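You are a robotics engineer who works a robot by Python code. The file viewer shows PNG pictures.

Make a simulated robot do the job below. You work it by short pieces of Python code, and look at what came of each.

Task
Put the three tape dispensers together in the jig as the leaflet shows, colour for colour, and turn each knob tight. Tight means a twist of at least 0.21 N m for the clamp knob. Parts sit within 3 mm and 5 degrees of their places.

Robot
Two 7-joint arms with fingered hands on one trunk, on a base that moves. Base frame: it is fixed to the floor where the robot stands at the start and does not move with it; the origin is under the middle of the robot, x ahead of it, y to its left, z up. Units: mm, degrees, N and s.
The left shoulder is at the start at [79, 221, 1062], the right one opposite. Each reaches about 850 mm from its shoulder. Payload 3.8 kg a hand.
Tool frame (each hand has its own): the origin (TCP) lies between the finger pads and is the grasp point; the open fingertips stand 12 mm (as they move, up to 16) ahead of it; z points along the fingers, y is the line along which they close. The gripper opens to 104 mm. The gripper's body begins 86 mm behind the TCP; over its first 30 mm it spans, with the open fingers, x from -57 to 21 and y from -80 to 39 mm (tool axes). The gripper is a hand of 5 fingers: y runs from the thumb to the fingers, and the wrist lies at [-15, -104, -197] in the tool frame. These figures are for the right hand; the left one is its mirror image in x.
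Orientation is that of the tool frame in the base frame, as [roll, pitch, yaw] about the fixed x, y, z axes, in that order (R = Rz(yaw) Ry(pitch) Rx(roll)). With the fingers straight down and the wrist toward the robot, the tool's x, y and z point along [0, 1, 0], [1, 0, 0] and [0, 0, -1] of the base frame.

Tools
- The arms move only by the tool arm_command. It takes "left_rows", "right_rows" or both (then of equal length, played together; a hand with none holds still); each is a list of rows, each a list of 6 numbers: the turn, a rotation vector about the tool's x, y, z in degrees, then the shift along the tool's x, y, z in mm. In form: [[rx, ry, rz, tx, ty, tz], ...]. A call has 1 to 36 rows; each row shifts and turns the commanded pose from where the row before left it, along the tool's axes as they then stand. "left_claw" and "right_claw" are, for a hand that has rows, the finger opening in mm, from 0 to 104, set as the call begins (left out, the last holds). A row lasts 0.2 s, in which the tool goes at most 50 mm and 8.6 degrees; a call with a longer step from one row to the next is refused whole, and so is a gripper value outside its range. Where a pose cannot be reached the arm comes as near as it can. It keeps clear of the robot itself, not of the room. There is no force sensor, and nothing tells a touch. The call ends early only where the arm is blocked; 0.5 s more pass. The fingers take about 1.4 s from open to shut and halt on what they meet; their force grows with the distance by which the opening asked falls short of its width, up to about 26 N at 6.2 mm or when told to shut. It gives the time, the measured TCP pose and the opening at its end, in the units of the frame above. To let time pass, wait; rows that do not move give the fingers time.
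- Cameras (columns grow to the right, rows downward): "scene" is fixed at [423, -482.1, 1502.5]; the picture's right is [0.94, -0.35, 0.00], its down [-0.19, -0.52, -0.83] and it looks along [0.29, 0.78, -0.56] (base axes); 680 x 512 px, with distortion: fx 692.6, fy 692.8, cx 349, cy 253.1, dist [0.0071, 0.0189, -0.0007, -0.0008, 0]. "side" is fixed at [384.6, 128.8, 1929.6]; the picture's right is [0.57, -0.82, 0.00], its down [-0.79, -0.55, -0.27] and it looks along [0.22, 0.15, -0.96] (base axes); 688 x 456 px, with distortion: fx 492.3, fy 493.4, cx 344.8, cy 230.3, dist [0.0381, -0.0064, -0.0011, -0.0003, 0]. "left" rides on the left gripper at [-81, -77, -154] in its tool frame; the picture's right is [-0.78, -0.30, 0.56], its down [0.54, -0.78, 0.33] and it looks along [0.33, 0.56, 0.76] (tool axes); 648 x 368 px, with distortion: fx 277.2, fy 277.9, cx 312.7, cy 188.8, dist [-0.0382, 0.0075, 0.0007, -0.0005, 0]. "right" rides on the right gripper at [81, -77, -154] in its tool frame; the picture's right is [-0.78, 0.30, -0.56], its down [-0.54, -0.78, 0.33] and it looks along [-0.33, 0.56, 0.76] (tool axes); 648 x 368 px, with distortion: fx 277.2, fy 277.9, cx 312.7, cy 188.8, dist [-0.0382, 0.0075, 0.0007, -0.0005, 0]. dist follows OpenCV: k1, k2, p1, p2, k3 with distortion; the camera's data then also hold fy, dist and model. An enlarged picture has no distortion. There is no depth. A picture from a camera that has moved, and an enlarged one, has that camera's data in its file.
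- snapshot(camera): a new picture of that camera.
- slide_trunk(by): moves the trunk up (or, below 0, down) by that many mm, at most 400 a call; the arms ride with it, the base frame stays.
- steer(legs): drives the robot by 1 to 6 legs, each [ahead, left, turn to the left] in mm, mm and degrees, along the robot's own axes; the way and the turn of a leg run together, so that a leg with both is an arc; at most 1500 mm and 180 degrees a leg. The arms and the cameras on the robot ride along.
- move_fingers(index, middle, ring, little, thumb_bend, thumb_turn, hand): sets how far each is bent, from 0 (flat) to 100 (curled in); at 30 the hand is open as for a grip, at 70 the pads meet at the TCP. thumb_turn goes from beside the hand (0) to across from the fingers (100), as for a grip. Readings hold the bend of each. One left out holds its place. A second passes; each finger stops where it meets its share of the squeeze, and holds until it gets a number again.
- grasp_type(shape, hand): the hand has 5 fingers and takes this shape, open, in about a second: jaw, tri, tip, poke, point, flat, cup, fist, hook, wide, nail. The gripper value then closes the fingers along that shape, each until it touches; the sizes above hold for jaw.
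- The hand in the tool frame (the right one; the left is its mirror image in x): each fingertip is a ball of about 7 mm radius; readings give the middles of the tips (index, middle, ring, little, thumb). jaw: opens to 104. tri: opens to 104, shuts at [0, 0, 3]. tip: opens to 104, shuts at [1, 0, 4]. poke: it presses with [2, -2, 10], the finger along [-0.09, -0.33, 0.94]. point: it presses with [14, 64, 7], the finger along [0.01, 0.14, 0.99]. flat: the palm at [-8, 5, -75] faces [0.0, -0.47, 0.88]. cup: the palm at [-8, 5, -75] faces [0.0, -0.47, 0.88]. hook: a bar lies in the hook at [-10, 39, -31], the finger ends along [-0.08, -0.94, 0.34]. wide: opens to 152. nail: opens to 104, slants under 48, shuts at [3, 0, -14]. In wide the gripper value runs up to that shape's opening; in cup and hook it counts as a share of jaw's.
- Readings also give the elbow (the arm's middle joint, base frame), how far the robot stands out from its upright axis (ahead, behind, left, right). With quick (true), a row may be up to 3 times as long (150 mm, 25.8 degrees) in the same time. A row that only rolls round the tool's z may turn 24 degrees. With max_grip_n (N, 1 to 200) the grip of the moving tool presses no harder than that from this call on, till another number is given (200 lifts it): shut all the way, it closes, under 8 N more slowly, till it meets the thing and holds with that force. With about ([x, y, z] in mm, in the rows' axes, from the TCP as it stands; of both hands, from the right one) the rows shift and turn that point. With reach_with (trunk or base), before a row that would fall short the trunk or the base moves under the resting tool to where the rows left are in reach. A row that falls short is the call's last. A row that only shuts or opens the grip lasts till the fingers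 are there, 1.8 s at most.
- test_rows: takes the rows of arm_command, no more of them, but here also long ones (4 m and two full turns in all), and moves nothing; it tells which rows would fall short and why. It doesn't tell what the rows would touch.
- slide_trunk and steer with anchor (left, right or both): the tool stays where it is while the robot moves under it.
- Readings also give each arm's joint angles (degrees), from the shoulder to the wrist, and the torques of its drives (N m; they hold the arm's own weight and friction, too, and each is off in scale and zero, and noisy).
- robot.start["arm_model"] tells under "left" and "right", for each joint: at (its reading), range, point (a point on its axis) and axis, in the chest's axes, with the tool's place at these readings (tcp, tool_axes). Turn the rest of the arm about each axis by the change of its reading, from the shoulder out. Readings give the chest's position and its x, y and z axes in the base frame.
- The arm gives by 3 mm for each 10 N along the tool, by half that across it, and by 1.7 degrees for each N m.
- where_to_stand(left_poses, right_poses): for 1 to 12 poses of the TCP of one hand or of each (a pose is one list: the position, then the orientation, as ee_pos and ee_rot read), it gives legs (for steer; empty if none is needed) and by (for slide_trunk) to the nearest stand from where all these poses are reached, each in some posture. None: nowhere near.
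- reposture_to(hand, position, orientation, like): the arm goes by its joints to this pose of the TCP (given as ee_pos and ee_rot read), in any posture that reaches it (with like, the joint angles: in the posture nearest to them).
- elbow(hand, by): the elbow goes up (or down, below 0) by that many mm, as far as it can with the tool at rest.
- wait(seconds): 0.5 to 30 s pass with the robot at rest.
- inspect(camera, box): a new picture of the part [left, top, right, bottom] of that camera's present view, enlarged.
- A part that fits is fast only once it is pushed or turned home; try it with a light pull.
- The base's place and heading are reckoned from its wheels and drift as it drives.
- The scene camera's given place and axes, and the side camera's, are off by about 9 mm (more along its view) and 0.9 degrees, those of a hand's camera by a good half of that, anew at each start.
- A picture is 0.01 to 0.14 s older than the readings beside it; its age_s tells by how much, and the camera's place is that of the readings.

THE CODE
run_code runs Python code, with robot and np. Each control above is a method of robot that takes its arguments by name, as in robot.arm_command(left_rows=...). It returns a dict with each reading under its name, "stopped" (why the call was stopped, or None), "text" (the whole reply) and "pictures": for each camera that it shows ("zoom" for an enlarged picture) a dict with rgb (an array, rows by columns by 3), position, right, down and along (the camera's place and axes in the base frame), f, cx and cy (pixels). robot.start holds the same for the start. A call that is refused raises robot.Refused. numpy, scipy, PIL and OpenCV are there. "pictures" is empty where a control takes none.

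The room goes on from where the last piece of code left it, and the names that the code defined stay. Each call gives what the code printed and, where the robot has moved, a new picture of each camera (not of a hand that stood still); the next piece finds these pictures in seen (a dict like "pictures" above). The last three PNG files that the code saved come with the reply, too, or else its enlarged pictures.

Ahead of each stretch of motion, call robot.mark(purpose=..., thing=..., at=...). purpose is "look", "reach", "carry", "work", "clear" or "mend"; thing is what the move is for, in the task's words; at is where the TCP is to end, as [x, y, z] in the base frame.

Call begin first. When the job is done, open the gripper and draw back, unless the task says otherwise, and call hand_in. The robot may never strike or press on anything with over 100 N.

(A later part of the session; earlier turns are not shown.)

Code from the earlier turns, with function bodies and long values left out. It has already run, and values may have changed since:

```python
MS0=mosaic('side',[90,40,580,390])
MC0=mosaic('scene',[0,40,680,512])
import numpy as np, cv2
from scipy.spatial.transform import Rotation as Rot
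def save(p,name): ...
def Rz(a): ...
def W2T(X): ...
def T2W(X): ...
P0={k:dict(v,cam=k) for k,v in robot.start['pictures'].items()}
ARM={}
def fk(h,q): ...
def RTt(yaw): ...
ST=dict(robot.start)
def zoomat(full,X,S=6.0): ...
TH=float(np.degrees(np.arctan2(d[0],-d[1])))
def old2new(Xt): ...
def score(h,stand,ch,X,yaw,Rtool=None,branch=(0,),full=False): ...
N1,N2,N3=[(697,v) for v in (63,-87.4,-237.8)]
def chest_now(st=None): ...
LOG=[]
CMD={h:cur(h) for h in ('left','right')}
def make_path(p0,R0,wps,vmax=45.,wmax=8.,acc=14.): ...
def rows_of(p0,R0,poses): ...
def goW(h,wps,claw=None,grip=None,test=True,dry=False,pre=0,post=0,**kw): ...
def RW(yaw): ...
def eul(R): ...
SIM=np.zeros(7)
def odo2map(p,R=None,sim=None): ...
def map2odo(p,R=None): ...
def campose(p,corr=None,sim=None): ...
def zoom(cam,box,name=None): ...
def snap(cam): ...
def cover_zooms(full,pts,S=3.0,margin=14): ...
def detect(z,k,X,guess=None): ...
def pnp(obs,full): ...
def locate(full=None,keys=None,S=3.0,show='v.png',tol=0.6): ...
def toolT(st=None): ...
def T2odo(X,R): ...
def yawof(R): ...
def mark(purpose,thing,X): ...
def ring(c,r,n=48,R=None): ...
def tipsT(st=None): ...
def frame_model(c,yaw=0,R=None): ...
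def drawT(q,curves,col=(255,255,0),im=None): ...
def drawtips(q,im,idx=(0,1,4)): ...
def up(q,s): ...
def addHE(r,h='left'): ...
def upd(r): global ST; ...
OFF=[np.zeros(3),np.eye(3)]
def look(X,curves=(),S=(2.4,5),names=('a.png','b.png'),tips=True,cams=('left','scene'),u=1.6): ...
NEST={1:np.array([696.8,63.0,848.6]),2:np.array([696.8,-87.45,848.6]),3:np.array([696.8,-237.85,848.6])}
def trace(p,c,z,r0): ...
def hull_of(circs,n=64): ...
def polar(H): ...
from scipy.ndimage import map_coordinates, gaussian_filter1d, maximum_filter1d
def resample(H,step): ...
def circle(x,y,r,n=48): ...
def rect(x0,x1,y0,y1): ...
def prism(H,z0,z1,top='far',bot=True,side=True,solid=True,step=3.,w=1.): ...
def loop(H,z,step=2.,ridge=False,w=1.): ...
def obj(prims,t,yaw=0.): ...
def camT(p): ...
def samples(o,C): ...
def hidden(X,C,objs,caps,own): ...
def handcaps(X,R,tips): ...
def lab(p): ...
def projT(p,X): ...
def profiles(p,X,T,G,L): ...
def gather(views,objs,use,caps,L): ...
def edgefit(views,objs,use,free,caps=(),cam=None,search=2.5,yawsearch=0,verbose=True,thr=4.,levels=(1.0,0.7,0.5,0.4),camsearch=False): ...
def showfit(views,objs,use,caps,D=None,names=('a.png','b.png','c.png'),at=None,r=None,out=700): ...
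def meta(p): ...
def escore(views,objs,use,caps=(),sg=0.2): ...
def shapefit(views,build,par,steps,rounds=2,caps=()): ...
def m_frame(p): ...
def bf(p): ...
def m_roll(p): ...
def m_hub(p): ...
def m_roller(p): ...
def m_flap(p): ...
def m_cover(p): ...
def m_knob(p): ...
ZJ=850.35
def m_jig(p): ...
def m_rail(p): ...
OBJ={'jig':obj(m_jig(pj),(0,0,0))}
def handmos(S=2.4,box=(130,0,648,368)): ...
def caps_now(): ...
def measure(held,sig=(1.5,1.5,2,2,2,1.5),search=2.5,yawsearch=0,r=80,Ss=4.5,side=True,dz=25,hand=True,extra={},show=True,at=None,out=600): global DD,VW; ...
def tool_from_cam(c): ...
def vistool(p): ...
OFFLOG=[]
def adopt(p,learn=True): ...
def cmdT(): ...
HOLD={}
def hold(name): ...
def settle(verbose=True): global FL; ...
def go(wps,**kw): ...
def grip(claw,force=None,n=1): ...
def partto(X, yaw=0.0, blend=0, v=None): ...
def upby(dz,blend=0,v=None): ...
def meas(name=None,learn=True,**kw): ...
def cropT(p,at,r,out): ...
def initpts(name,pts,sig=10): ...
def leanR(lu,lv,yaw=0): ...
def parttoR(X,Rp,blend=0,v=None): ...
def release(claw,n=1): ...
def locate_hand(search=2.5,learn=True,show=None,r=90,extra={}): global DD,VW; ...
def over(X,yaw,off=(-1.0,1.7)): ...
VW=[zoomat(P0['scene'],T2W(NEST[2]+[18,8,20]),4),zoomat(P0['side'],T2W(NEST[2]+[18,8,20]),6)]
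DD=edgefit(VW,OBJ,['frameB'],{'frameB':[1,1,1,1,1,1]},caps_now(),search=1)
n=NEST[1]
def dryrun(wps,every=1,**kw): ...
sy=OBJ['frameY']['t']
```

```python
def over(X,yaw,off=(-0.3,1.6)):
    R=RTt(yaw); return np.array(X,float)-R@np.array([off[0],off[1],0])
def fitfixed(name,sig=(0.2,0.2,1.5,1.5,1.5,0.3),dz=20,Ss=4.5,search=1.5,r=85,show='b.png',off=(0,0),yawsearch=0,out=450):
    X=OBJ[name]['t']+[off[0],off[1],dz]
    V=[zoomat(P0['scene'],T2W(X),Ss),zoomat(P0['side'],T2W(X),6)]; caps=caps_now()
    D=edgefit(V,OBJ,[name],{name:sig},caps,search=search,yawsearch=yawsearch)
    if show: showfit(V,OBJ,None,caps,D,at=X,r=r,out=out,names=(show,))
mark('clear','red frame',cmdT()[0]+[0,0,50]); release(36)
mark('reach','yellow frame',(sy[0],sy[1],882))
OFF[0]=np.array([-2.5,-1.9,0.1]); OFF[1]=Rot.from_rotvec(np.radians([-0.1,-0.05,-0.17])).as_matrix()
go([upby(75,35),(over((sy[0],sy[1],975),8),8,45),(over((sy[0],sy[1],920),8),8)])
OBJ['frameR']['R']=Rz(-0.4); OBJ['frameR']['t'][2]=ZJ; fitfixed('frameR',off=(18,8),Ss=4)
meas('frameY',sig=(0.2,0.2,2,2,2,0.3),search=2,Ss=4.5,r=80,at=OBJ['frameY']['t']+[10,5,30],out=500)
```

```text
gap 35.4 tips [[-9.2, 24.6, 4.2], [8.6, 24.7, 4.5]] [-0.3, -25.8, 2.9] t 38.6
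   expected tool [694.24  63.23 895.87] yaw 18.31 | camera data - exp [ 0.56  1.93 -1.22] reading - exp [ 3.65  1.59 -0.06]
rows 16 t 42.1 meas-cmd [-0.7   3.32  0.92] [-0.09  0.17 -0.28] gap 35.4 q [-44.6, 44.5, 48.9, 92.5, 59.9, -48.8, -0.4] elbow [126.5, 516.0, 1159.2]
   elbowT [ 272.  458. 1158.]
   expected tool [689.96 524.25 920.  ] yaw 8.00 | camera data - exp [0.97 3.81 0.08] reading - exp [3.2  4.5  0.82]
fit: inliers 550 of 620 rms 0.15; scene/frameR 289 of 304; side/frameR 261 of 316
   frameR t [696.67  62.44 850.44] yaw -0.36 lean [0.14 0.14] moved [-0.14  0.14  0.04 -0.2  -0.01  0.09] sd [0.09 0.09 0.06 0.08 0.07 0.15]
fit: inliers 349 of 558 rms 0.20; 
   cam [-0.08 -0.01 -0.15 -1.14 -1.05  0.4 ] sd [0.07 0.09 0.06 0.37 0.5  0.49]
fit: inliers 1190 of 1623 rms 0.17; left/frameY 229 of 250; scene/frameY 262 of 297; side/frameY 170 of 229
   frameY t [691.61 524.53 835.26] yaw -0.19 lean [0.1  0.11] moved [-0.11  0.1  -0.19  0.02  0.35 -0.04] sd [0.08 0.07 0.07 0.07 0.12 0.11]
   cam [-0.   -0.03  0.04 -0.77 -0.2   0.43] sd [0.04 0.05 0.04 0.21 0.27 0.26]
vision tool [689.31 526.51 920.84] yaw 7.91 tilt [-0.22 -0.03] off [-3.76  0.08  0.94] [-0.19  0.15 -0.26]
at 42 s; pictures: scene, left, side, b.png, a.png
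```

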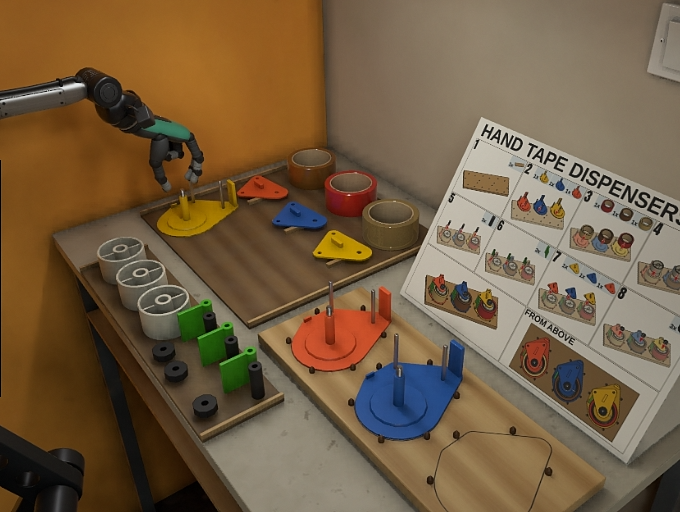

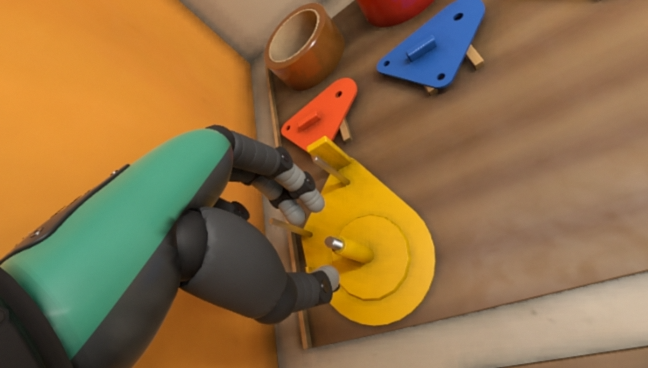

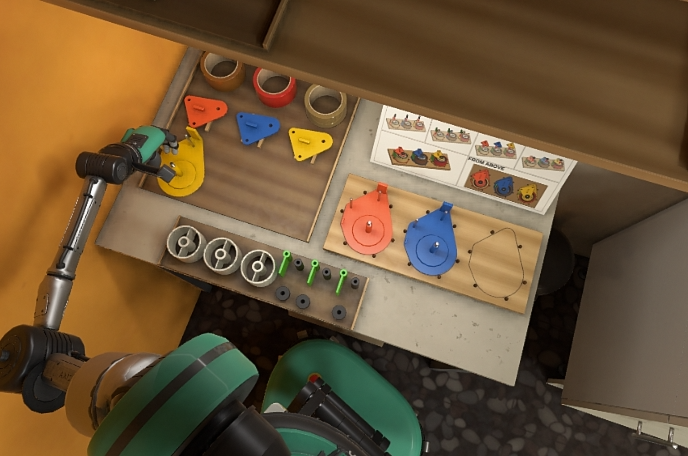

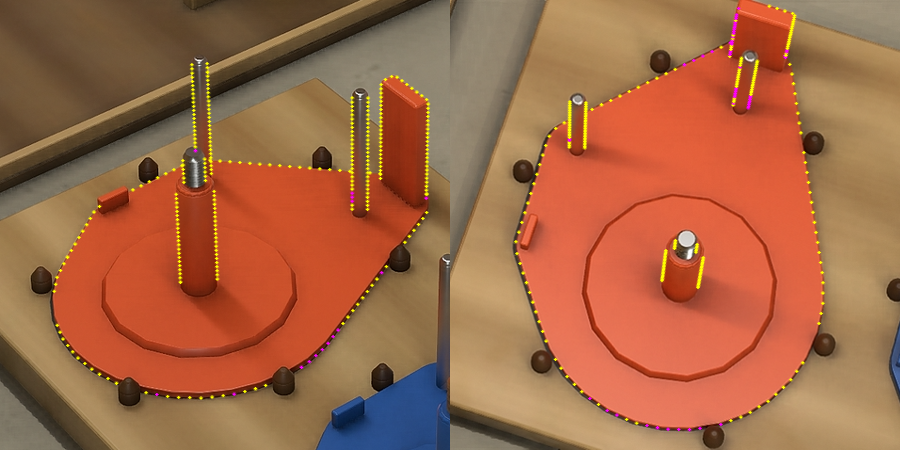

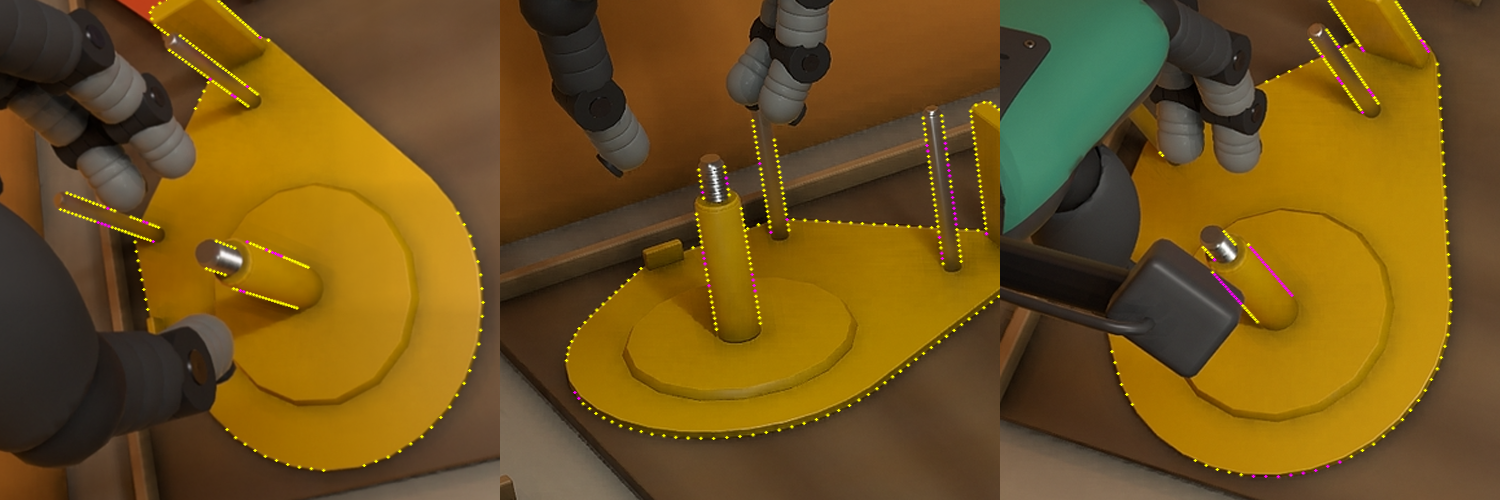

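```python
sy=OBJ['frameY']['t']
go([(over((sy[0],sy[1],881),8),8,0,20)],claw=26)
meas('frameY',sig=(0.2,0.2,1,1,1,0.3),search=1,Ss=4.5,r=60,at=OBJ['frameY']['t']+[0,0,30],out=400)
X,R=toolT(); print('axle in tool',R.T@(OBJ['frameY']['t']+[0,0,43]-X))
```

```text
rows 3 t 43.2 meas-cmd [-1.09  0.85  0.25] [-0.14  0.28 -0.36] gap 23.9 q [-41.0, 43.9, 42.7, 87.9, 58.4, -43.8, -1.6] elbow [131.6, 509.3, 1147.5]
   elbowT [ 275.  450. 1146.]
   expected tool [689.99 524.61 881.  ] yaw 8.00 | camera data - exp [ 2.78  0.01 -2.27] reading - exp [ 2.78 -0.02 -0.68]
fit: inliers 265 of 412 rms 0.16; 
   cam [ 0.05 -0.02 -0.13 -1.09 -0.87  0.1 ] sd [0.08 0.08 0.07 0.42 0.48 0.57]
fit: inliers 1072 of 1388 rms 0.16; left/frameY 207 of 222; scene/frameY 220 of 249; side/frameY 164 of 201
   frameY t [693.9  524.83 835.22] yaw -0.15 lean [0.11 0.11] moved [ 0.    0.01  0.05  2.28  0.29 -0.04] sd [0.09 0.07 0.07 0.07 0.13 0.11]
   cam [-0.   -0.    0.04 -1.71 -0.36  1.13] sd [0.05 0.06 0.04 0.18 0.26 0.26]
vision tool [690.19 523.39 880.06] yaw 7.92 tilt [-0.06  0.  ] off [-3.23 -1.04 -0.01] [-0.2   0.21 -0.34]
axle in tool [0.91 3.88 1.83]
at 43 s; pictures: scene, left, side, a.png
```

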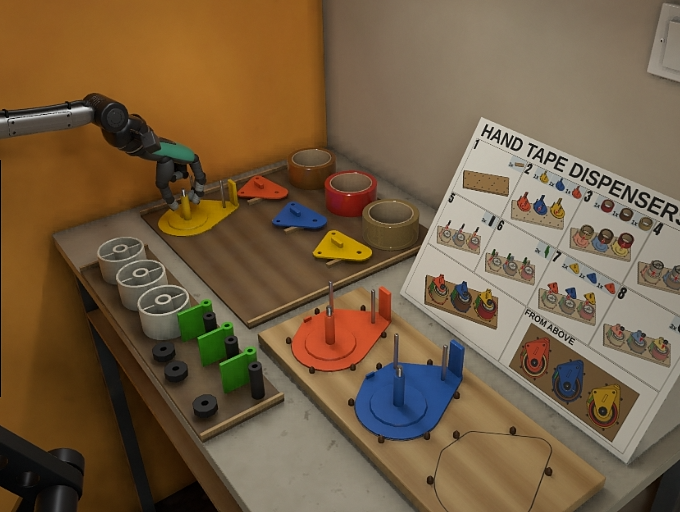

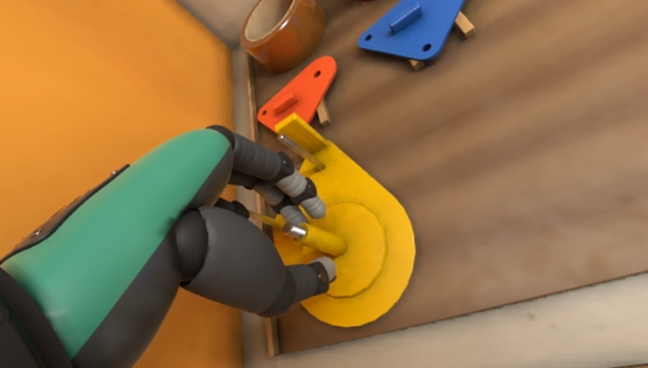

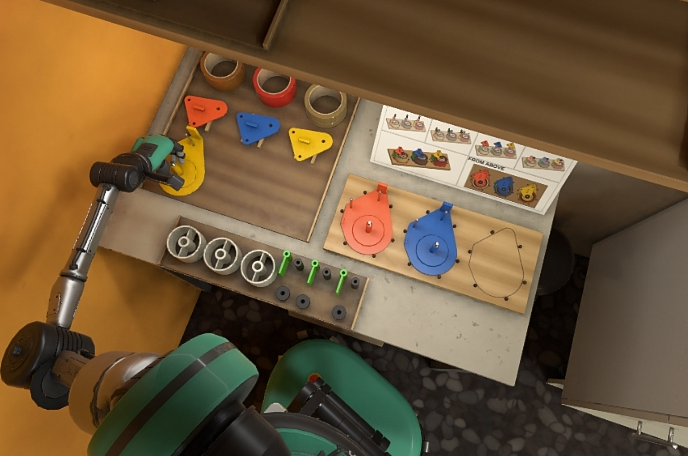

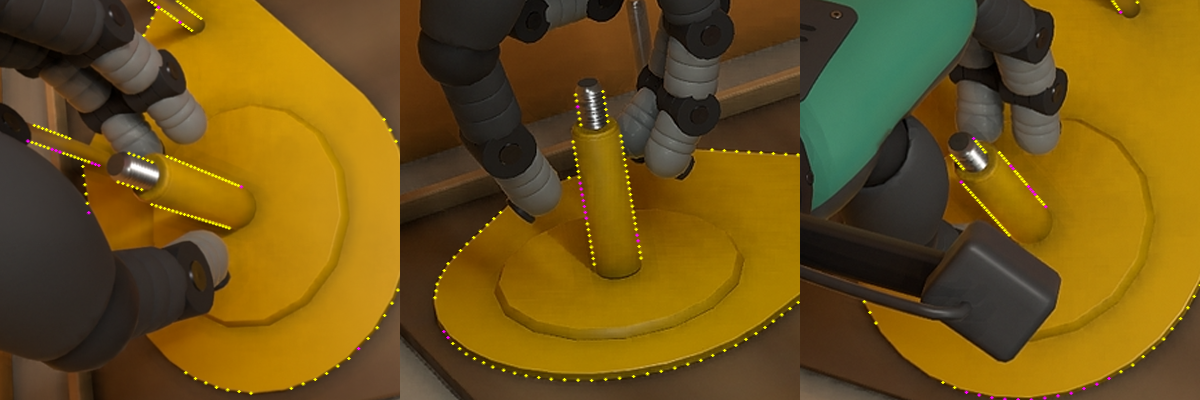

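```python
X,R=cmdT(); go([(X+R@np.array([0.8,1.9,-0.8]),R)])
grip(4)
meas('frameY',sig=(0.5,0.5,3,2,2,0.5),search=2,yawsearch=4,Ss=4.5,r=60,at=OBJ['frameY']['t']+[0,0,30],out=400)
hold('frameY')
```

```text
rows 1 t 43.7 meas-cmd [ 1.01  1.74 -0.45] [-0.14  0.28 -0.36] gap 25.4 q [-40.7, 44.2, 42.6, 87.4, 58.6, -43.9, -1.8] elbow [135.3, 509.9, 1150.4]
   elbowT [ 279.  450. 1149.]
   expected tool [691.96 524.44 880.85] yaw 7.92 | camera data - exp [ 0.91  1.4  -0.4 ] reading - exp [ 4.85  1.46 -0.44]
gap 7.0 tips [[-10.1, 8.7, 3.8], [8.9, 9.6, 3.6]] [0.4, -10.4, 2.2] t 45.2
   expected tool [691.96 524.44 880.85] yaw 7.92 | camera data - exp [ 0.94  1.37 -0.62] reading - exp [ 4.85  1.46 -0.54]
fit: inliers 305 of 415 rms 0.18; 
   cam [-0.04 -0.02 -0.14 -0.69 -0.87  0.43] sd [0.07 0.09 0.07 0.36 0.48 0.49]
fit: inliers 1002 of 1301 rms 0.17; left/frameY 167 of 181; scene/frameY 201 of 232; side/frameY 142 of 173
   frameY t [694.43 525.21 835.76] yaw 0.22 lean [0.41 0.43] moved [-0.32  0.31  0.36  0.53  0.38  0.54] sd [0.09 0.07 0.08 0.08 0.13 0.12]
   cam [-0.   -0.02  0.02 -0.26 -0.12  0.09] sd [0.05 0.05 0.04 0.19 0.26 0.25]
vision tool [692.23 524.59 880.73] yaw 7.89 tilt [-0.07  0.  ] off [-3.   -0.82 -0.13] [-0.21  0.22 -0.36]
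in hand [ 0.3   2.32 44.97]
at 45 s; pictures: scene, left, side, a.png
```

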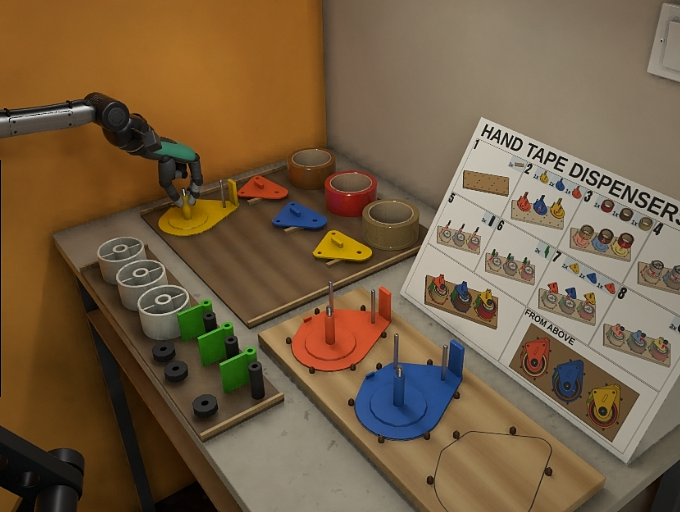

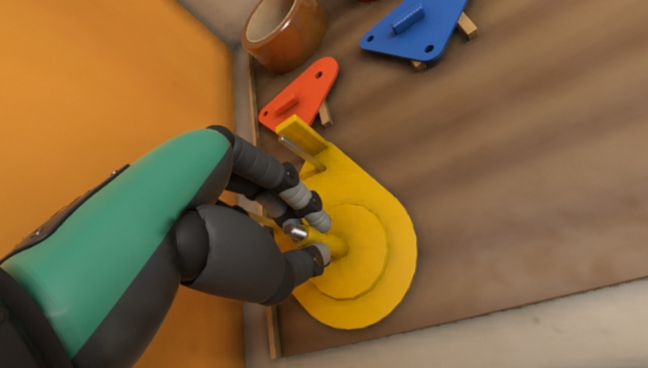

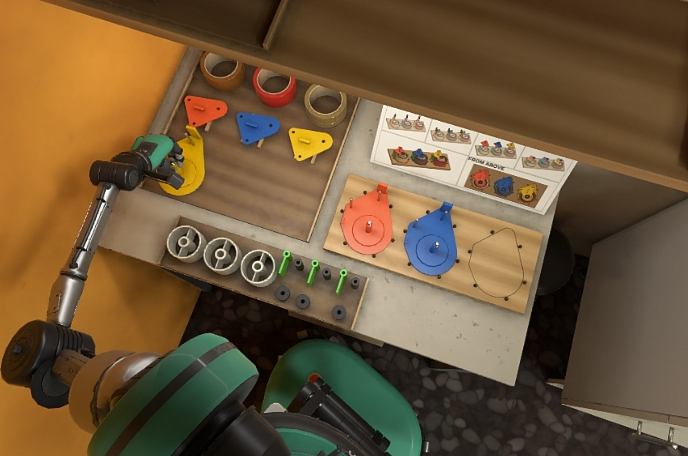

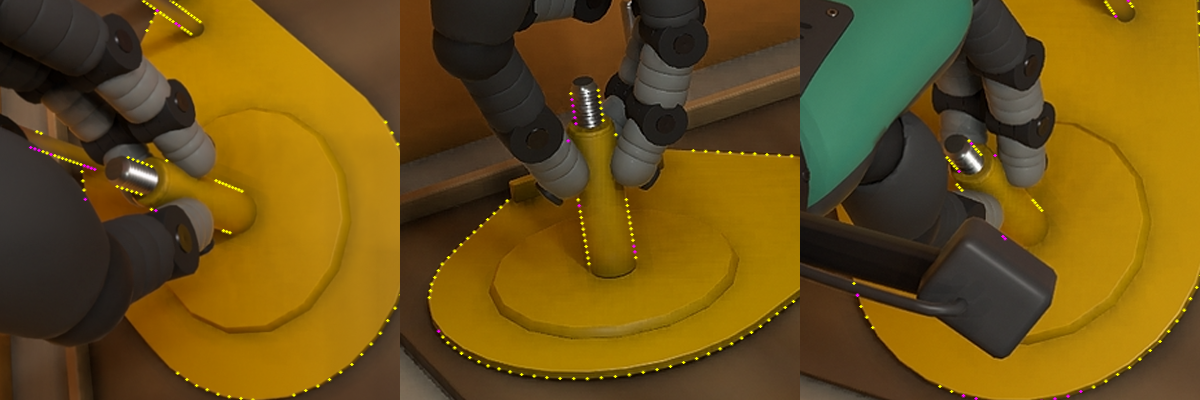

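```python
n=NEST[3]; mark('carry','yellow frame',n+[0,0,45])
sag=leanR(6.5,3.0); HOLD0=dict(HOLD)
w0=upby(70,40,30); w1=partto((697,330,960),0,80)
X,R=toolT(); g=X+R@np.array([0.3,2.3,2]); o=OBJ['frameY']; o['t']=g+sag@(o['t']-g); o['R']=sag@o['R']; hold('frameY')
OFF[0]=np.array([-2.5,-3.0,0.8]); OFF[1]=Rot.from_rotvec(np.radians([-0.2,0.05,-0.2])).as_matrix()
go([w0,w1,partto((n[0],n[1],958),0,35),partto(n+[0,0,18],0,0,25)])
print(ST['left_fingertips'])
meas(at=n+[18,8,30],Ss=4,r=90,yawsearch=5,search=4,sig=(4,4,4,3,3,2),out=500)
```

```text
in hand [-1.25 -2.81 44.64]
rows 24 t 50.5 meas-cmd [ 0.68  0.43 -0.78] [-0.23 -0.01 -0.23] gap 6.3 q [53.5, -3.4, -73.7, 60.4, 4.6, -88.5, 91.2] elbow [453.2, 210.5, 1141.0]
   elbowT [ 499.   73. 1139.]
   expected tool [ 693.81 -239.04  913.  ] yaw 7.51 | camera data - exp [-0.07  2.45 -2.25] reading - exp [ 4.02  2.39 -1.58]
[[-10.1, 8.7, 3.8], [8.9, 9.6, 3.6], [24.5, -5.2, -65.8], [37.5, -6.2, -69.7], [0.3, -10.6, 2.6]]
fit: inliers 94 of 107 rms 0.18; 
   cam [-0.06 -0.02  0.05 -1.16 -2.53  1.35] sd [0.1  0.1  0.07 0.4  0.41 0.5 ]
fit: inliers 753 of 803 rms 0.16; left/frameY 172 of 179; scene/frameY 141 of 149; side/frameY 195 of 208
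   frameY t [ 695.89 -236.44  866.44] yaw -3.95 lean [-0.04 -2.47] moved [ 2.47 -0.06 -3.95 -0.65  1.55 -1.91] sd [0.14 0.14 0.06 0.1  0.09 0.25]
   cam [ 0.01  0.01  0.06  0.18 -0.07  0.09] sd [0.06 0.07 0.05 0.26 0.23 0.32]
vision tool [ 692.58 -239.12  912.13] yaw 7.41 tilt [6.87 3.26] off [-3.65 -3.43 -0.07] [-0.31 -0.01 -0.31]
in hand [ 0.36 -2.18 45.83]
at 51 s; pictures: scene, left, side, a.png
```

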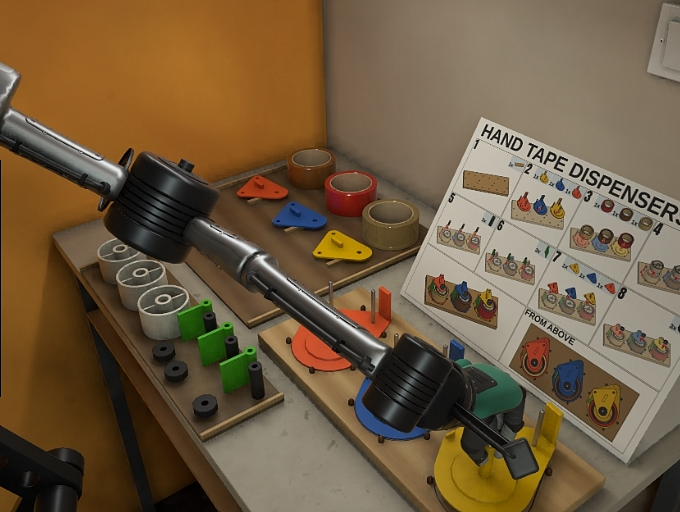

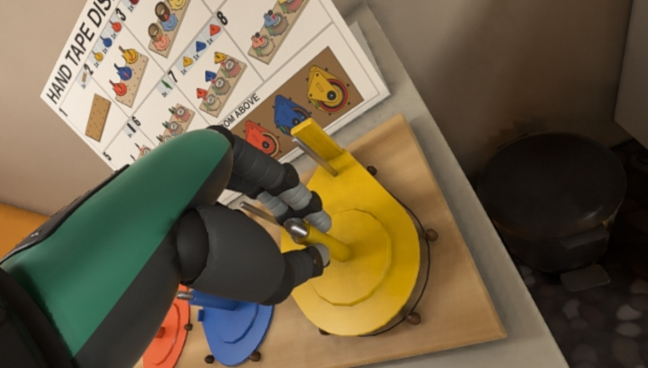

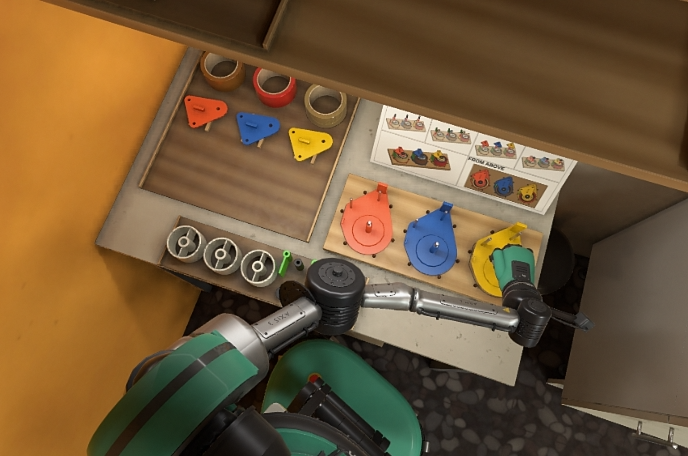

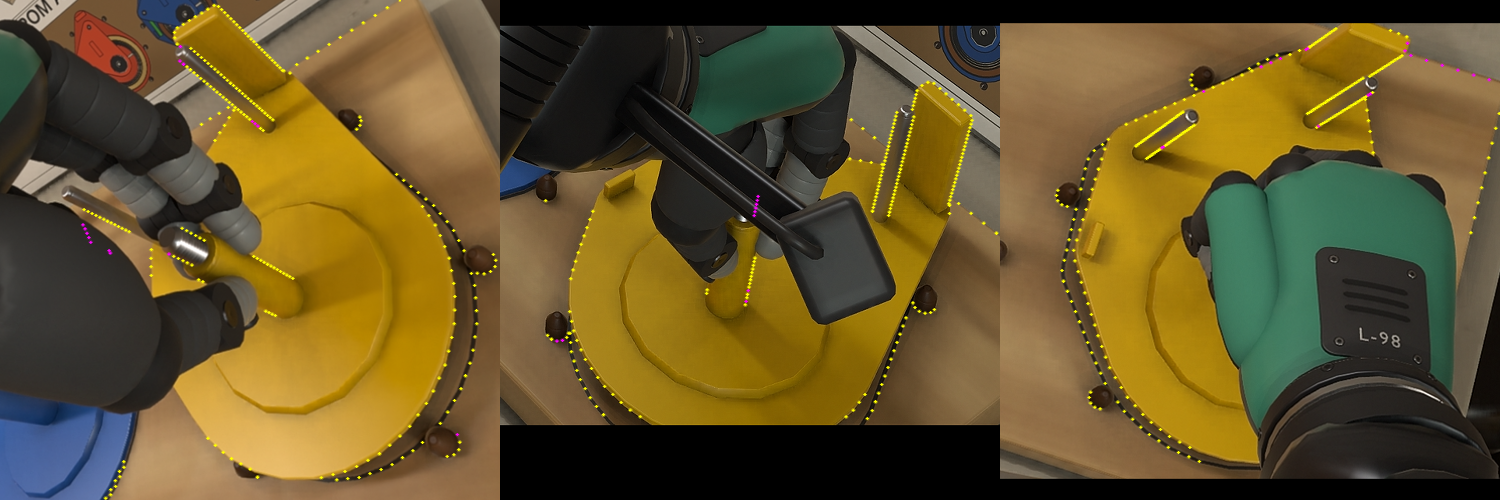

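```python
go([partto(n+[0,0,11.5],0,2,14),partto(n+[0,0,-0.4],0,0,6)])
meas(at=n+[18,8,20],Ss=4,r=90,yawsearch=2,search=2,sig=(2,2,2,2,2,2),out=500)
```

```text
rows 5 t 52.0 meas-cmd [-1.38  1.23  1.13] [-0.04  0.35 -0.17] gap 6.3 q [57.2, -3.5, -81.3, 57.2, 12.3, -86.8, 100.0] elbow [463.0, 209.5, 1152.7]
   elbowT [ 508.   69. 1151.]
   expected tool [ 693.33 -238.93  895.72] yaw 11.66 | camera data - exp [ 0.99  3.21 -0.9 ] reading - exp [3.49 3.83 1.2 ]
fit: inliers 21 of 51 rms 0.20; 
   cam [ 0.    0.03  0.02 -0.38  0.04  0.  ] sd [0.12 0.14 0.12 0.59 0.78 0.76]
fit: inliers 448 of 704 rms 0.17; left/frameY 36 of 169; scene/frameY 120 of 135; side/frameY 171 of 200
   frameY t [ 696.69 -236.96  850.84] yaw -0.28 lean [0.02 0.15] moved [-0.15  0.02 -0.28  0.15  1.03  0.89] sd [0.14 0.19 0.08 0.13 0.12 0.37]
   cam [-0.   -0.01  0.01  0.02 -0.05  0.03] sd [0.08 0.09 0.07 0.33 0.33 0.39]
vision tool [ 693.86 -235.69  894.82] yaw 11.74 tilt [6.42 1.61] off [-4.05 -0.18 -0.96] [-0.1   0.4  -0.19]
in hand [-2.02 -2.57 43.97]
at 52 s; pictures: scene, left, side, a.png
```

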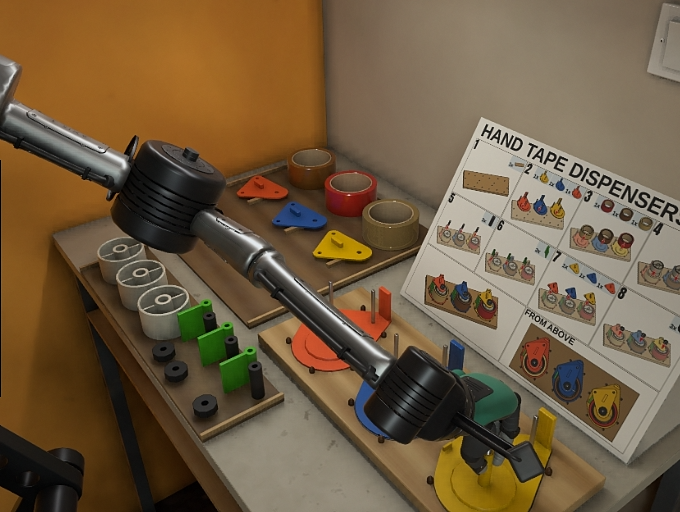

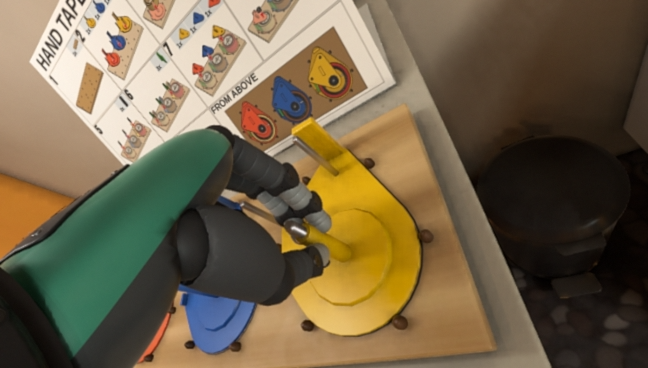

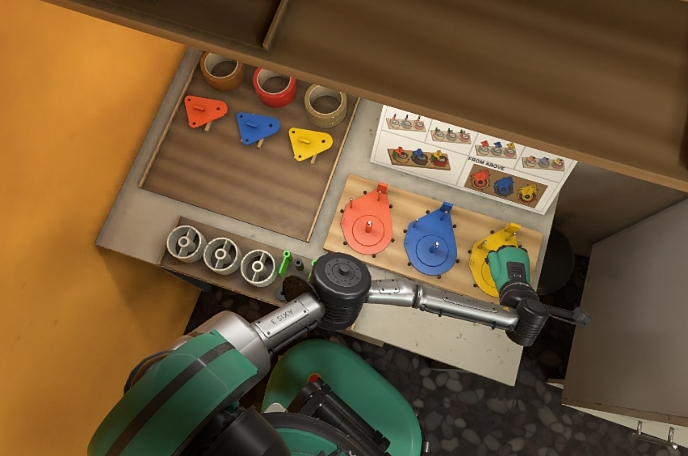

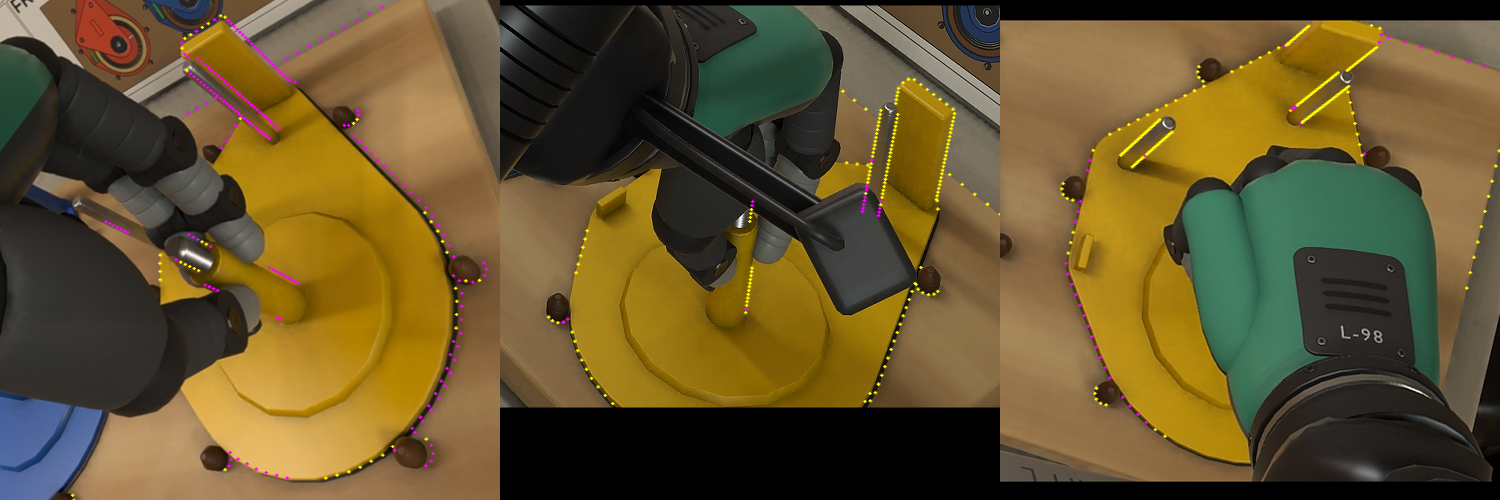

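```python
g=lambda p:cv2.cvtColor(p['rgb'],cv2.COLOR_RGB2GRAY)
def rectify(p,O,Rl,x0,x1,y0,y1,res=0.4):
    yy,xx=np.mgrid[y1:y0:-res,x0:x1:res]; X=O+xx[...,None]*Rl[:,0]+yy[...,None]*Rl[:,1]; uv=projT(p,X).astype(np.float32)
    return cv2.remap(p['rgb'],uv[...,0],uv[...,1],cv2.INTER_LINEAR)
def Rleaf(a,yaw=0): return Rz(yaw)@np.array([[0,-1,0],[np.cos(np.radians(a)),0,np.sin(np.radians(a))],[-np.sin(np.radians(a)),0,np.cos(np.radians(a))]]).T
O0=old2new((871.0,110,834.8))
def mism(x):
    Rl=Rleaf(x[0],x[1]); O=O0+Rl[:,2]*x[2]
    a=cv2.cvtColor(rectify(MC0,O,Rl,10,410,8,130,0.8),cv2.COLOR_RGB2GRAY).astype(np.float32); b=cv2.cvtColor(rectify(MS0,O,Rl,10,410,8,130,0.8),cv2.COLOR_RGB2GRAY).astype(np.float32)
    f=lambda i:cv2.GaussianBlur(i,(0,0),SG)-cv2.GaussianBlur(i,(0,0),SG*4); a,b=f(a),f(b)
    return -(a*b).sum()/np.sqrt((a*a).sum()*(b*b).sum())
from scipy.optimize import minimize
x=np.array([60,0,0.])
for SG in (3,1.2):
    s=minimize(mism,x,method='Nelder-Mead',options=dict(initial_simplex=x+np.vstack([np.zeros(3),np.diag([1.5,0.3,1.5])])*SG/3,xatol=0.02,fatol=1e-4)); x=s.x; print(x,s.fun)
Rl=Rleaf(x[0],x[1]); OL=O0+Rl[:,2]*x[2]
im=rectify(MC0,OL,Rl,-20,440,-20,320,0.4)
for t in range(0,440,20): cv2.putText(im,str(t),(int((t+20)/0.4)-6,845),0,0.35,(255,255,0)); cv2.line(im,(int((t+20)/0.4),826),(int((t+20)/0.4),834),(255,255,0))
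for t in range(0,320,20): cv2.putText(im,str(t),(2,int((320-t)/0.4)+4),0,0.35,(255,255,0)); cv2.line(im,(26,int((320-t)/0.4)),(34,int((320-t)/0.4)),(255,255,0))
save(im,'a.png')
```

```text
[59.61 -0.05  1.04] -0.996184229850769
[59.75 -0.11  0.79] -0.9768776297569275
at 52 s; pictures: a.png
```

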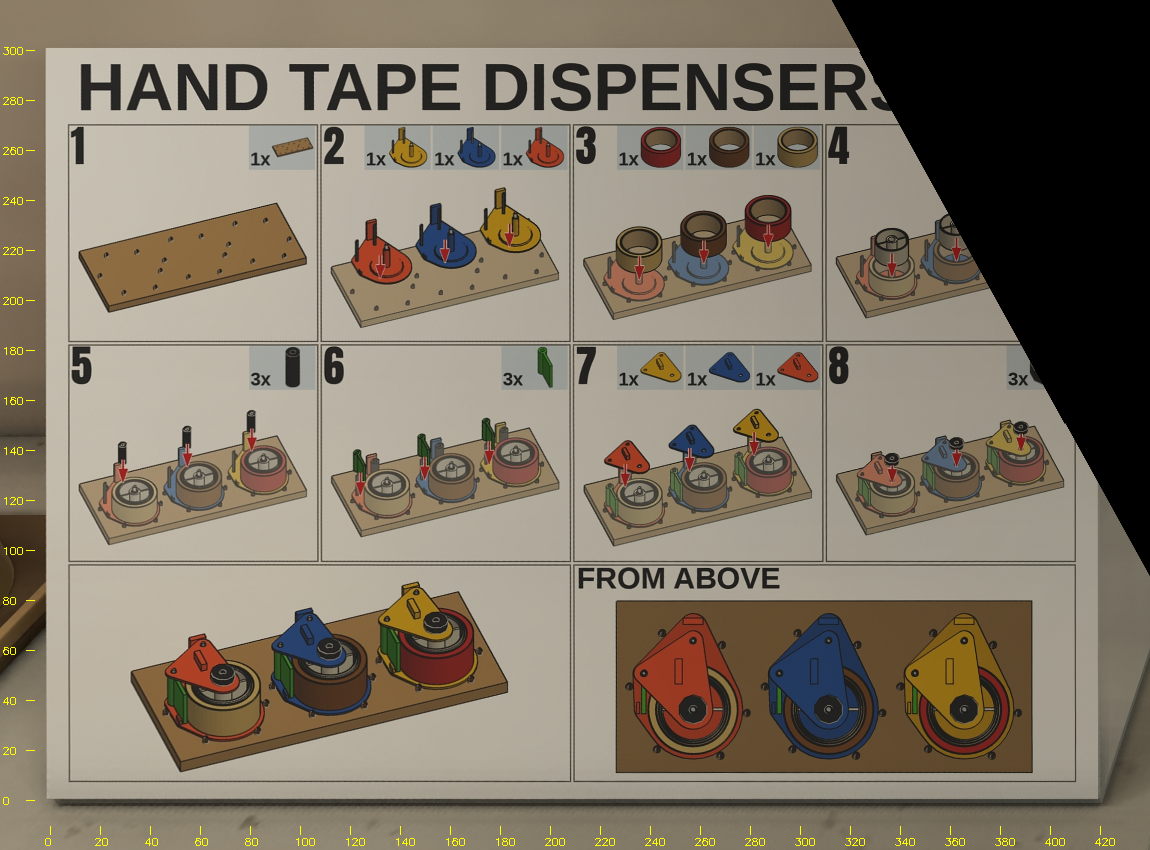

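```python
res_=0.2; im=rectify(MC0,OL,Rl,-10,430,-10,310,res_); L_=cv2.GaussianBlur(cv2.cvtColor((im/255.).astype(np.float32)**0.8,cv2.COLOR_RGB2LAB),(0,0),1.5)[...,0]
gx,gy=cv2.Sobel(L_,cv2.CV_32F,1,0)/8,cv2.Sobel(L_,cv2.CV_32F,0,1)/8; mg=np.hypot(gx,gy); valid=cv2.erode((im.max(2)>0).astype(np.uint8),np.ones((25,25),np.uint8))>0
ys,xs=np.nonzero((mg>2.0)&valid); order=np.argsort(-mg[ys,xs]); taken=np.zeros(mg.shape,np.uint8); LP=[];LT=[]
ss=np.arange(-11,11.1,0.5)
for i in order[::3]:
    y,x=ys[i],xs[i]
    if taken[y,x]: continue
    X_,Y_=-10+x*res_,310-y*res_
    if not(-3<X_<421 and 3<Y_<302): continue
    nx,ny=gx[y,x]/mg[y,x],gy[y,x]/mg[y,x]
    pr=np.array([map_coordinates(mg,[y+ss*ny+a*nx,x+ss*nx-a*ny],order=1) for a in (-4,0,4)]); j=pr.argmax(1)
    if np.abs(ss[j]).max()>1.1 or pr[:,np.abs(ss)>5].max()>0.35*pr[1].max(): continue
    w=np.clip(pr[1]-0.6*pr[1].max(),0,None); d=(w*ss).sum()/w.sum()
    LP.append([-10+(x+d*nx)*res_,310-(y+d*ny)*res_,0]); LT.append([ny,nx,0]); cv2.circle(taken,(int(x),int(y)),22,1,-1)
LP=np.array(LP); LT=np.array(LT); print(len(LP))
_samples=samples
def samples(o,C):
    if 'pts' in o: return o['pts']@o['R'].T+o['t'],o['tan']@o['R'].T,np.zeros(len(o['pts']),bool),np.full(len(o['pts']),0.7)
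    return _samples(o,C)
OBJ['leaf']=dict(prims=[prism(rect(-1,419,1,300),-3,-0.6,w=0)],pts=LP,tan=LT,t=OL,R=Rl)
owns=np.array([W2T(o[4][3:]) for o in OFFLOG[:-1]]); rots=np.array([W2T(o[4][:3]) for o in OFFLOG[:-1]]); print(owns.mean(0),owns.std(0),rots.mean(0),rots.std(0))
dW=T2W(owns.mean(0)); SIM[3:6]+=dW; OFF[0]=np.array([-3.3,-2.8,0.3])-dW
settle()
def _measure(held,sig=(1.5,1.5,2,2,2,1.5),search=2.5,yawsearch=0,r=80,Ss=4.5,side=True,dz=25,hand=True,extra={},show=True,at=None,out=450,hS=2.4):
    global VW,DD
    X=OBJ[held]['t']+OBJ[held]['R']@np.array([0,0,dz]) if at is None else np.array(at,float)
    VW=([handmos(hS)] if hand else [])+[zoomat(P0['scene'],T2W(X),Ss)]+([zoomat(P0['side'],T2W(X),6)] if side else [])
    caps=caps_now()
    if hand:
        st=[k for k in OBJ if k!=held and k not in extra]
        edgefit(VW[:1],OBJ,st,{},caps,cam=[0.15,0.15,0.15,1.3,1.3,1.3],search=2.8)
    DD=edgefit(VW,OBJ,list(OBJ),dict({held:sig},**extra),caps,cam=[0.1,0.1,0.1,.6,.6,.6] if hand else None,search=search,yawsearch=yawsearch)
    if show: showfit(VW,OBJ,None,caps,DD,at=X,r=r,out=out)
meas(at=n+[18,8,20],Ss=4,r=90,yawsearch=1,search=1.5,sig=(1,1,1,1,1,1),out=500)
```

```text
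1011
[-1.7  -1.72  0.77] [0.82 0.65 0.58] [ 0.01 -0.05 -0.03] [0.08 0.07 0.07]
   expected tool [ 693.84 -238.42  896.08] yaw 11.74 | camera data - exp [-1.23  0.98 -0.5 ] reading - exp [-1.68  1.01 -0.49]
fit: inliers 304 of 329 rms 0.16; 
   cam [ 0.09 -0.04  0.06  0.95 -0.67  0.72] sd [0.05 0.07 0.06 0.32 0.36 0.41]
fit: inliers 891 of 988 rms 0.16; left/frameY 159 of 168; scene/frameY 122 of 136; side/frameY 170 of 199
   frameY t [ 696.57 -237.08  850.98] yaw -0.25 lean [0.22 0.25] moved [-0.1   0.2   0.03 -0.1   2.61 -1.12] sd [0.14 0.15 0.07 0.11 0.11 0.3 ]
   cam [ 0.01  0.01  0.02  0.17 -0.08 -0.03] sd [0.04 0.05 0.03 0.18 0.19 0.29]
vision tool [ 693.67 -237.85  896.49] yaw 11.78 tilt [6.47 1.72] off [-2.48 -0.17 -0.06] [ 0.01  0.38 -0.14]
in hand [-0.13 -2.33 45.55]
at 52 s; pictures: a.png
```

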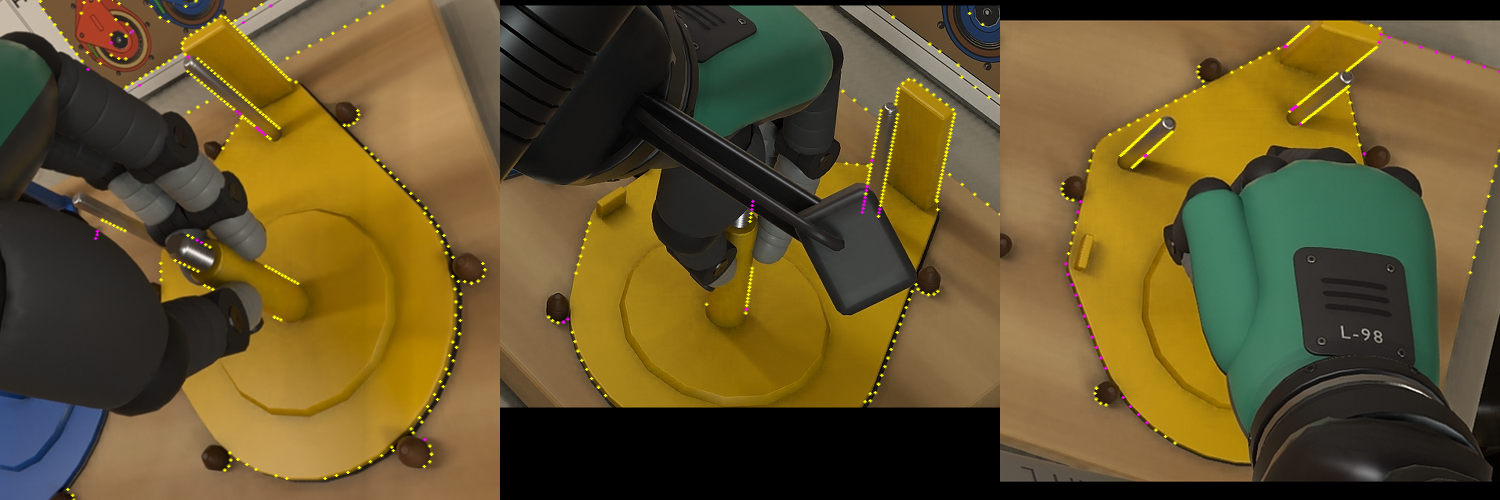

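```python
b=W2T(odo2map([190.7,60.2,0])); STAND=(b[0],b[1],-5.9-TH); print(STAND)
def CH(by):
    pitch=np.interp(by,[-150,0,230,307],[26,14,1,0]); x=np.interp(by,[-150,0,230,307],[120,37.7,-28,-32])
    return np.array([x,0,1073+by]),Rot.from_euler('y',pitch,degrees=True).as_matrix()
L=[((973,523,866),25),((973,523,866),35),((973,523,920),25),((973,388,866),10),((961,254,866),0),(N1+(882,),-55),(N1+(960,),-55),(N2+(882,),-55),(N3+(882,),-55),(N3+(960,),-55)]
for by in (-100,-50,0,50,100,150,230):
    print(by,[round(float(score('left',STAND,CH(by),X,y)[0])) for X,y in L])
def poseO(X,yaw):
    p,R=T2odo(np.array(X,float),RTt(yaw) if np.ndim(yaw)==0 else yaw); return [float(a) for a in p]+eul(R)
print(robot.where_to_stand(left_poses=[poseO(X,y) for X,y in L])['text'])
print(robot.where_to_stand(left_poses=[poseO(X,y) for X,y in L[3:]])['text'])
```

```text
(np.float64(203.24171527795033), np.float64(0.9269479506792295), -22.33698622126053)
-100 [34, 34, 34, 31, 15, 2, 1, 18, 34, 36]
-50 [43, 43, 43, 34, 21, 6, 7, 21, 44, 43]
0 [37, 40, 34, 35, 20, 10, 13, 28, 49, 50]
50 [22, 26, 26, 36, 22, 17, 18, 29, 50, 52]
100 [-99, -99, -2, 38, 30, 23, 22, 32, 50, 51]
150 [-99, -99, -99, 38, 39, 35, 28, 38, 47, 49]
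230 [-99, -99, -99, -99, 27, 51, 43, 48, 39, 44]
legs: [[-75.0, 150.0, 0.0], [0.0, 0.0, -15.0]]
by: -300.0
legs: []
by: -300.0
at 52 s; pictures: scene, side
```

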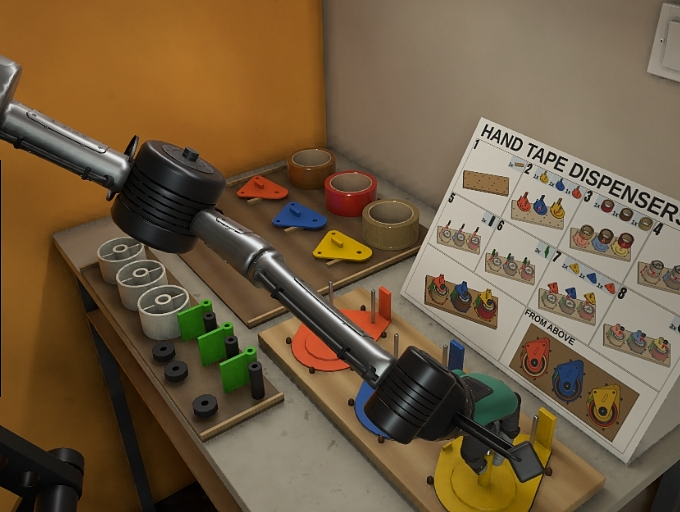

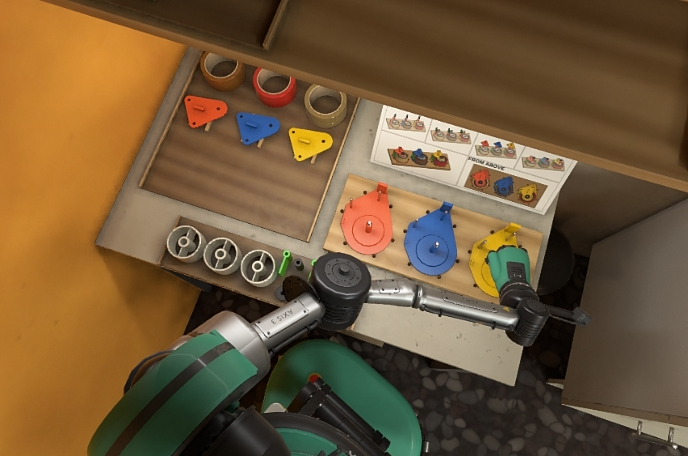

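```python
def simik(q,ch,posesT,w=np.ones(7),stand=None,sub=8):
    c,Rc=ch; out=[]; q=np.array(q,float); A=ARM['left']; lo=A['rng'][:,0]; hi=A['rng'][:,1]
    x,R,_,_=fk('left',q); pa,Ra=Rc@x+c,Rc@R
    for pb,Rb in posesT:
        n=max(2,int(max(np.linalg.norm(pb-pa)/sub,np.degrees(Rot.from_matrix(Rb@Ra.T).magnitude())/2))); rv=Rot.from_matrix(Rb@Ra.T).as_rotvec(); mm=99; ez=9999; ev=-999
        for s in np.linspace(0,1,n+1)[1:]:
            p=Rc.T@(pa+(pb-pa)*s-c); Rt=Rc.T@Rot.from_rotvec(rv*s).as_matrix()@Ra
            for it in range(2):
                x,Rx,ps,axs=fk('left',q); e=np.concatenate([p-x,200*Rot.from_matrix(Rt@Rx.T).as_rotvec()])
                J=np.vstack([np.cross(axs,x-ps).T,200*axs.T])*w; q=np.clip(q+np.degrees(w*(J.T@np.linalg.solve(J@J.T+4*np.eye(6),e))),lo,hi)
            el=Rc@ps[3]+c; mm=min(mm,np.minimum(q-lo,hi-q).min()); ez=min(ez,el[2]); ev=max(ev,el[1])
        out.append((q.copy(),el,np.linalg.norm(e),mm,ez,ev)); pa,Ra=pb,Rb
    return out
def chT(st=None):
    c,Rc=chest_now(st); c,Rc=odo2map(c,Rc); return W2T(c),Rz(TH).T@Rc
LL=[l for l in LOG if 'left_joint angles' in l and l['time_s']>11]
qs=[np.array(l['left_joint angles']) for l in LL]
ch=chT()
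def fkT(q,ch): x,R,ps,_=fk('left',q); return ch[1]@x+ch[0],ch[1]@R
for i in range(len(qs)-1):
    if np.abs(qs[i+1]-qs[i]).max()>15:
        a,b=fkT(qs[i],ch),fkT(qs[i+1],ch)
        o=simik(qs[i],ch,[b])[-1]; x,R,ps,_=fk('left',qs[i+1]); print(np.round(a[0]),np.round(b[0]),'sim',np.round(o[0]),'real',np.round(qs[i+1]),'elbow err',np.round(o[1]-(ch[1]@ps[3]+ch[0])))
```

```text
[ 646.  256. 1148.] [696. 256. 932.] sim [-36.  52.  21. 122.  33. -57.  37.] real [-36.  52.  21. 122.  32. -57.  37.] elbow err [0. 0. 1.]
[695. 257. 884.] [697. -90. 912.] sim [ 19.  13. -35.  99.  -9. -84.  52.] real [ 22.  16. -38.  99.  -6. -85.  56.] elbow err [-14. -10.  -7.]
[692. -89. 896.] [691. 390. 926.] sim [-58.  55.  40. 114.  38. -47.  45.] real [-44.  43.  38. 114.  36. -55.  31.] elbow err [19. 32. 61.]
[691. 390. 926.] [719. 343. 884.] sim [-31.  44.  22. 108.  26. -56.  40.] real [-32.  46.  21. 108.  26. -55.  42.] elbow err [-2. -4. -5.]
[719. 346. 883.] [695.  63. 919.] sim [  5.  25. -21. 115.  -9. -92.  63.] real [  7.  30. -26. 115.  -4. -93.  69.] elbow err [-19. -19. -14.]
[695.  64. 897.] [691. 525. 923.] sim [-66.  56.  50.  92.  69. -34.  10.] real [-45.  44.  49.  92.  60. -49.  -0.] elbow err [13. 33. 75.]
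[694. 524. 883.] [ 694. -238.  912.] sim [ 32. -19. -34.  60. -39. -81.  68.] real [ 54.  -3. -74.  60.   5. -88.  91.] elbow err [-95. -32. -50.]
at 52 s; pictures: none, as the robot has not moved
```

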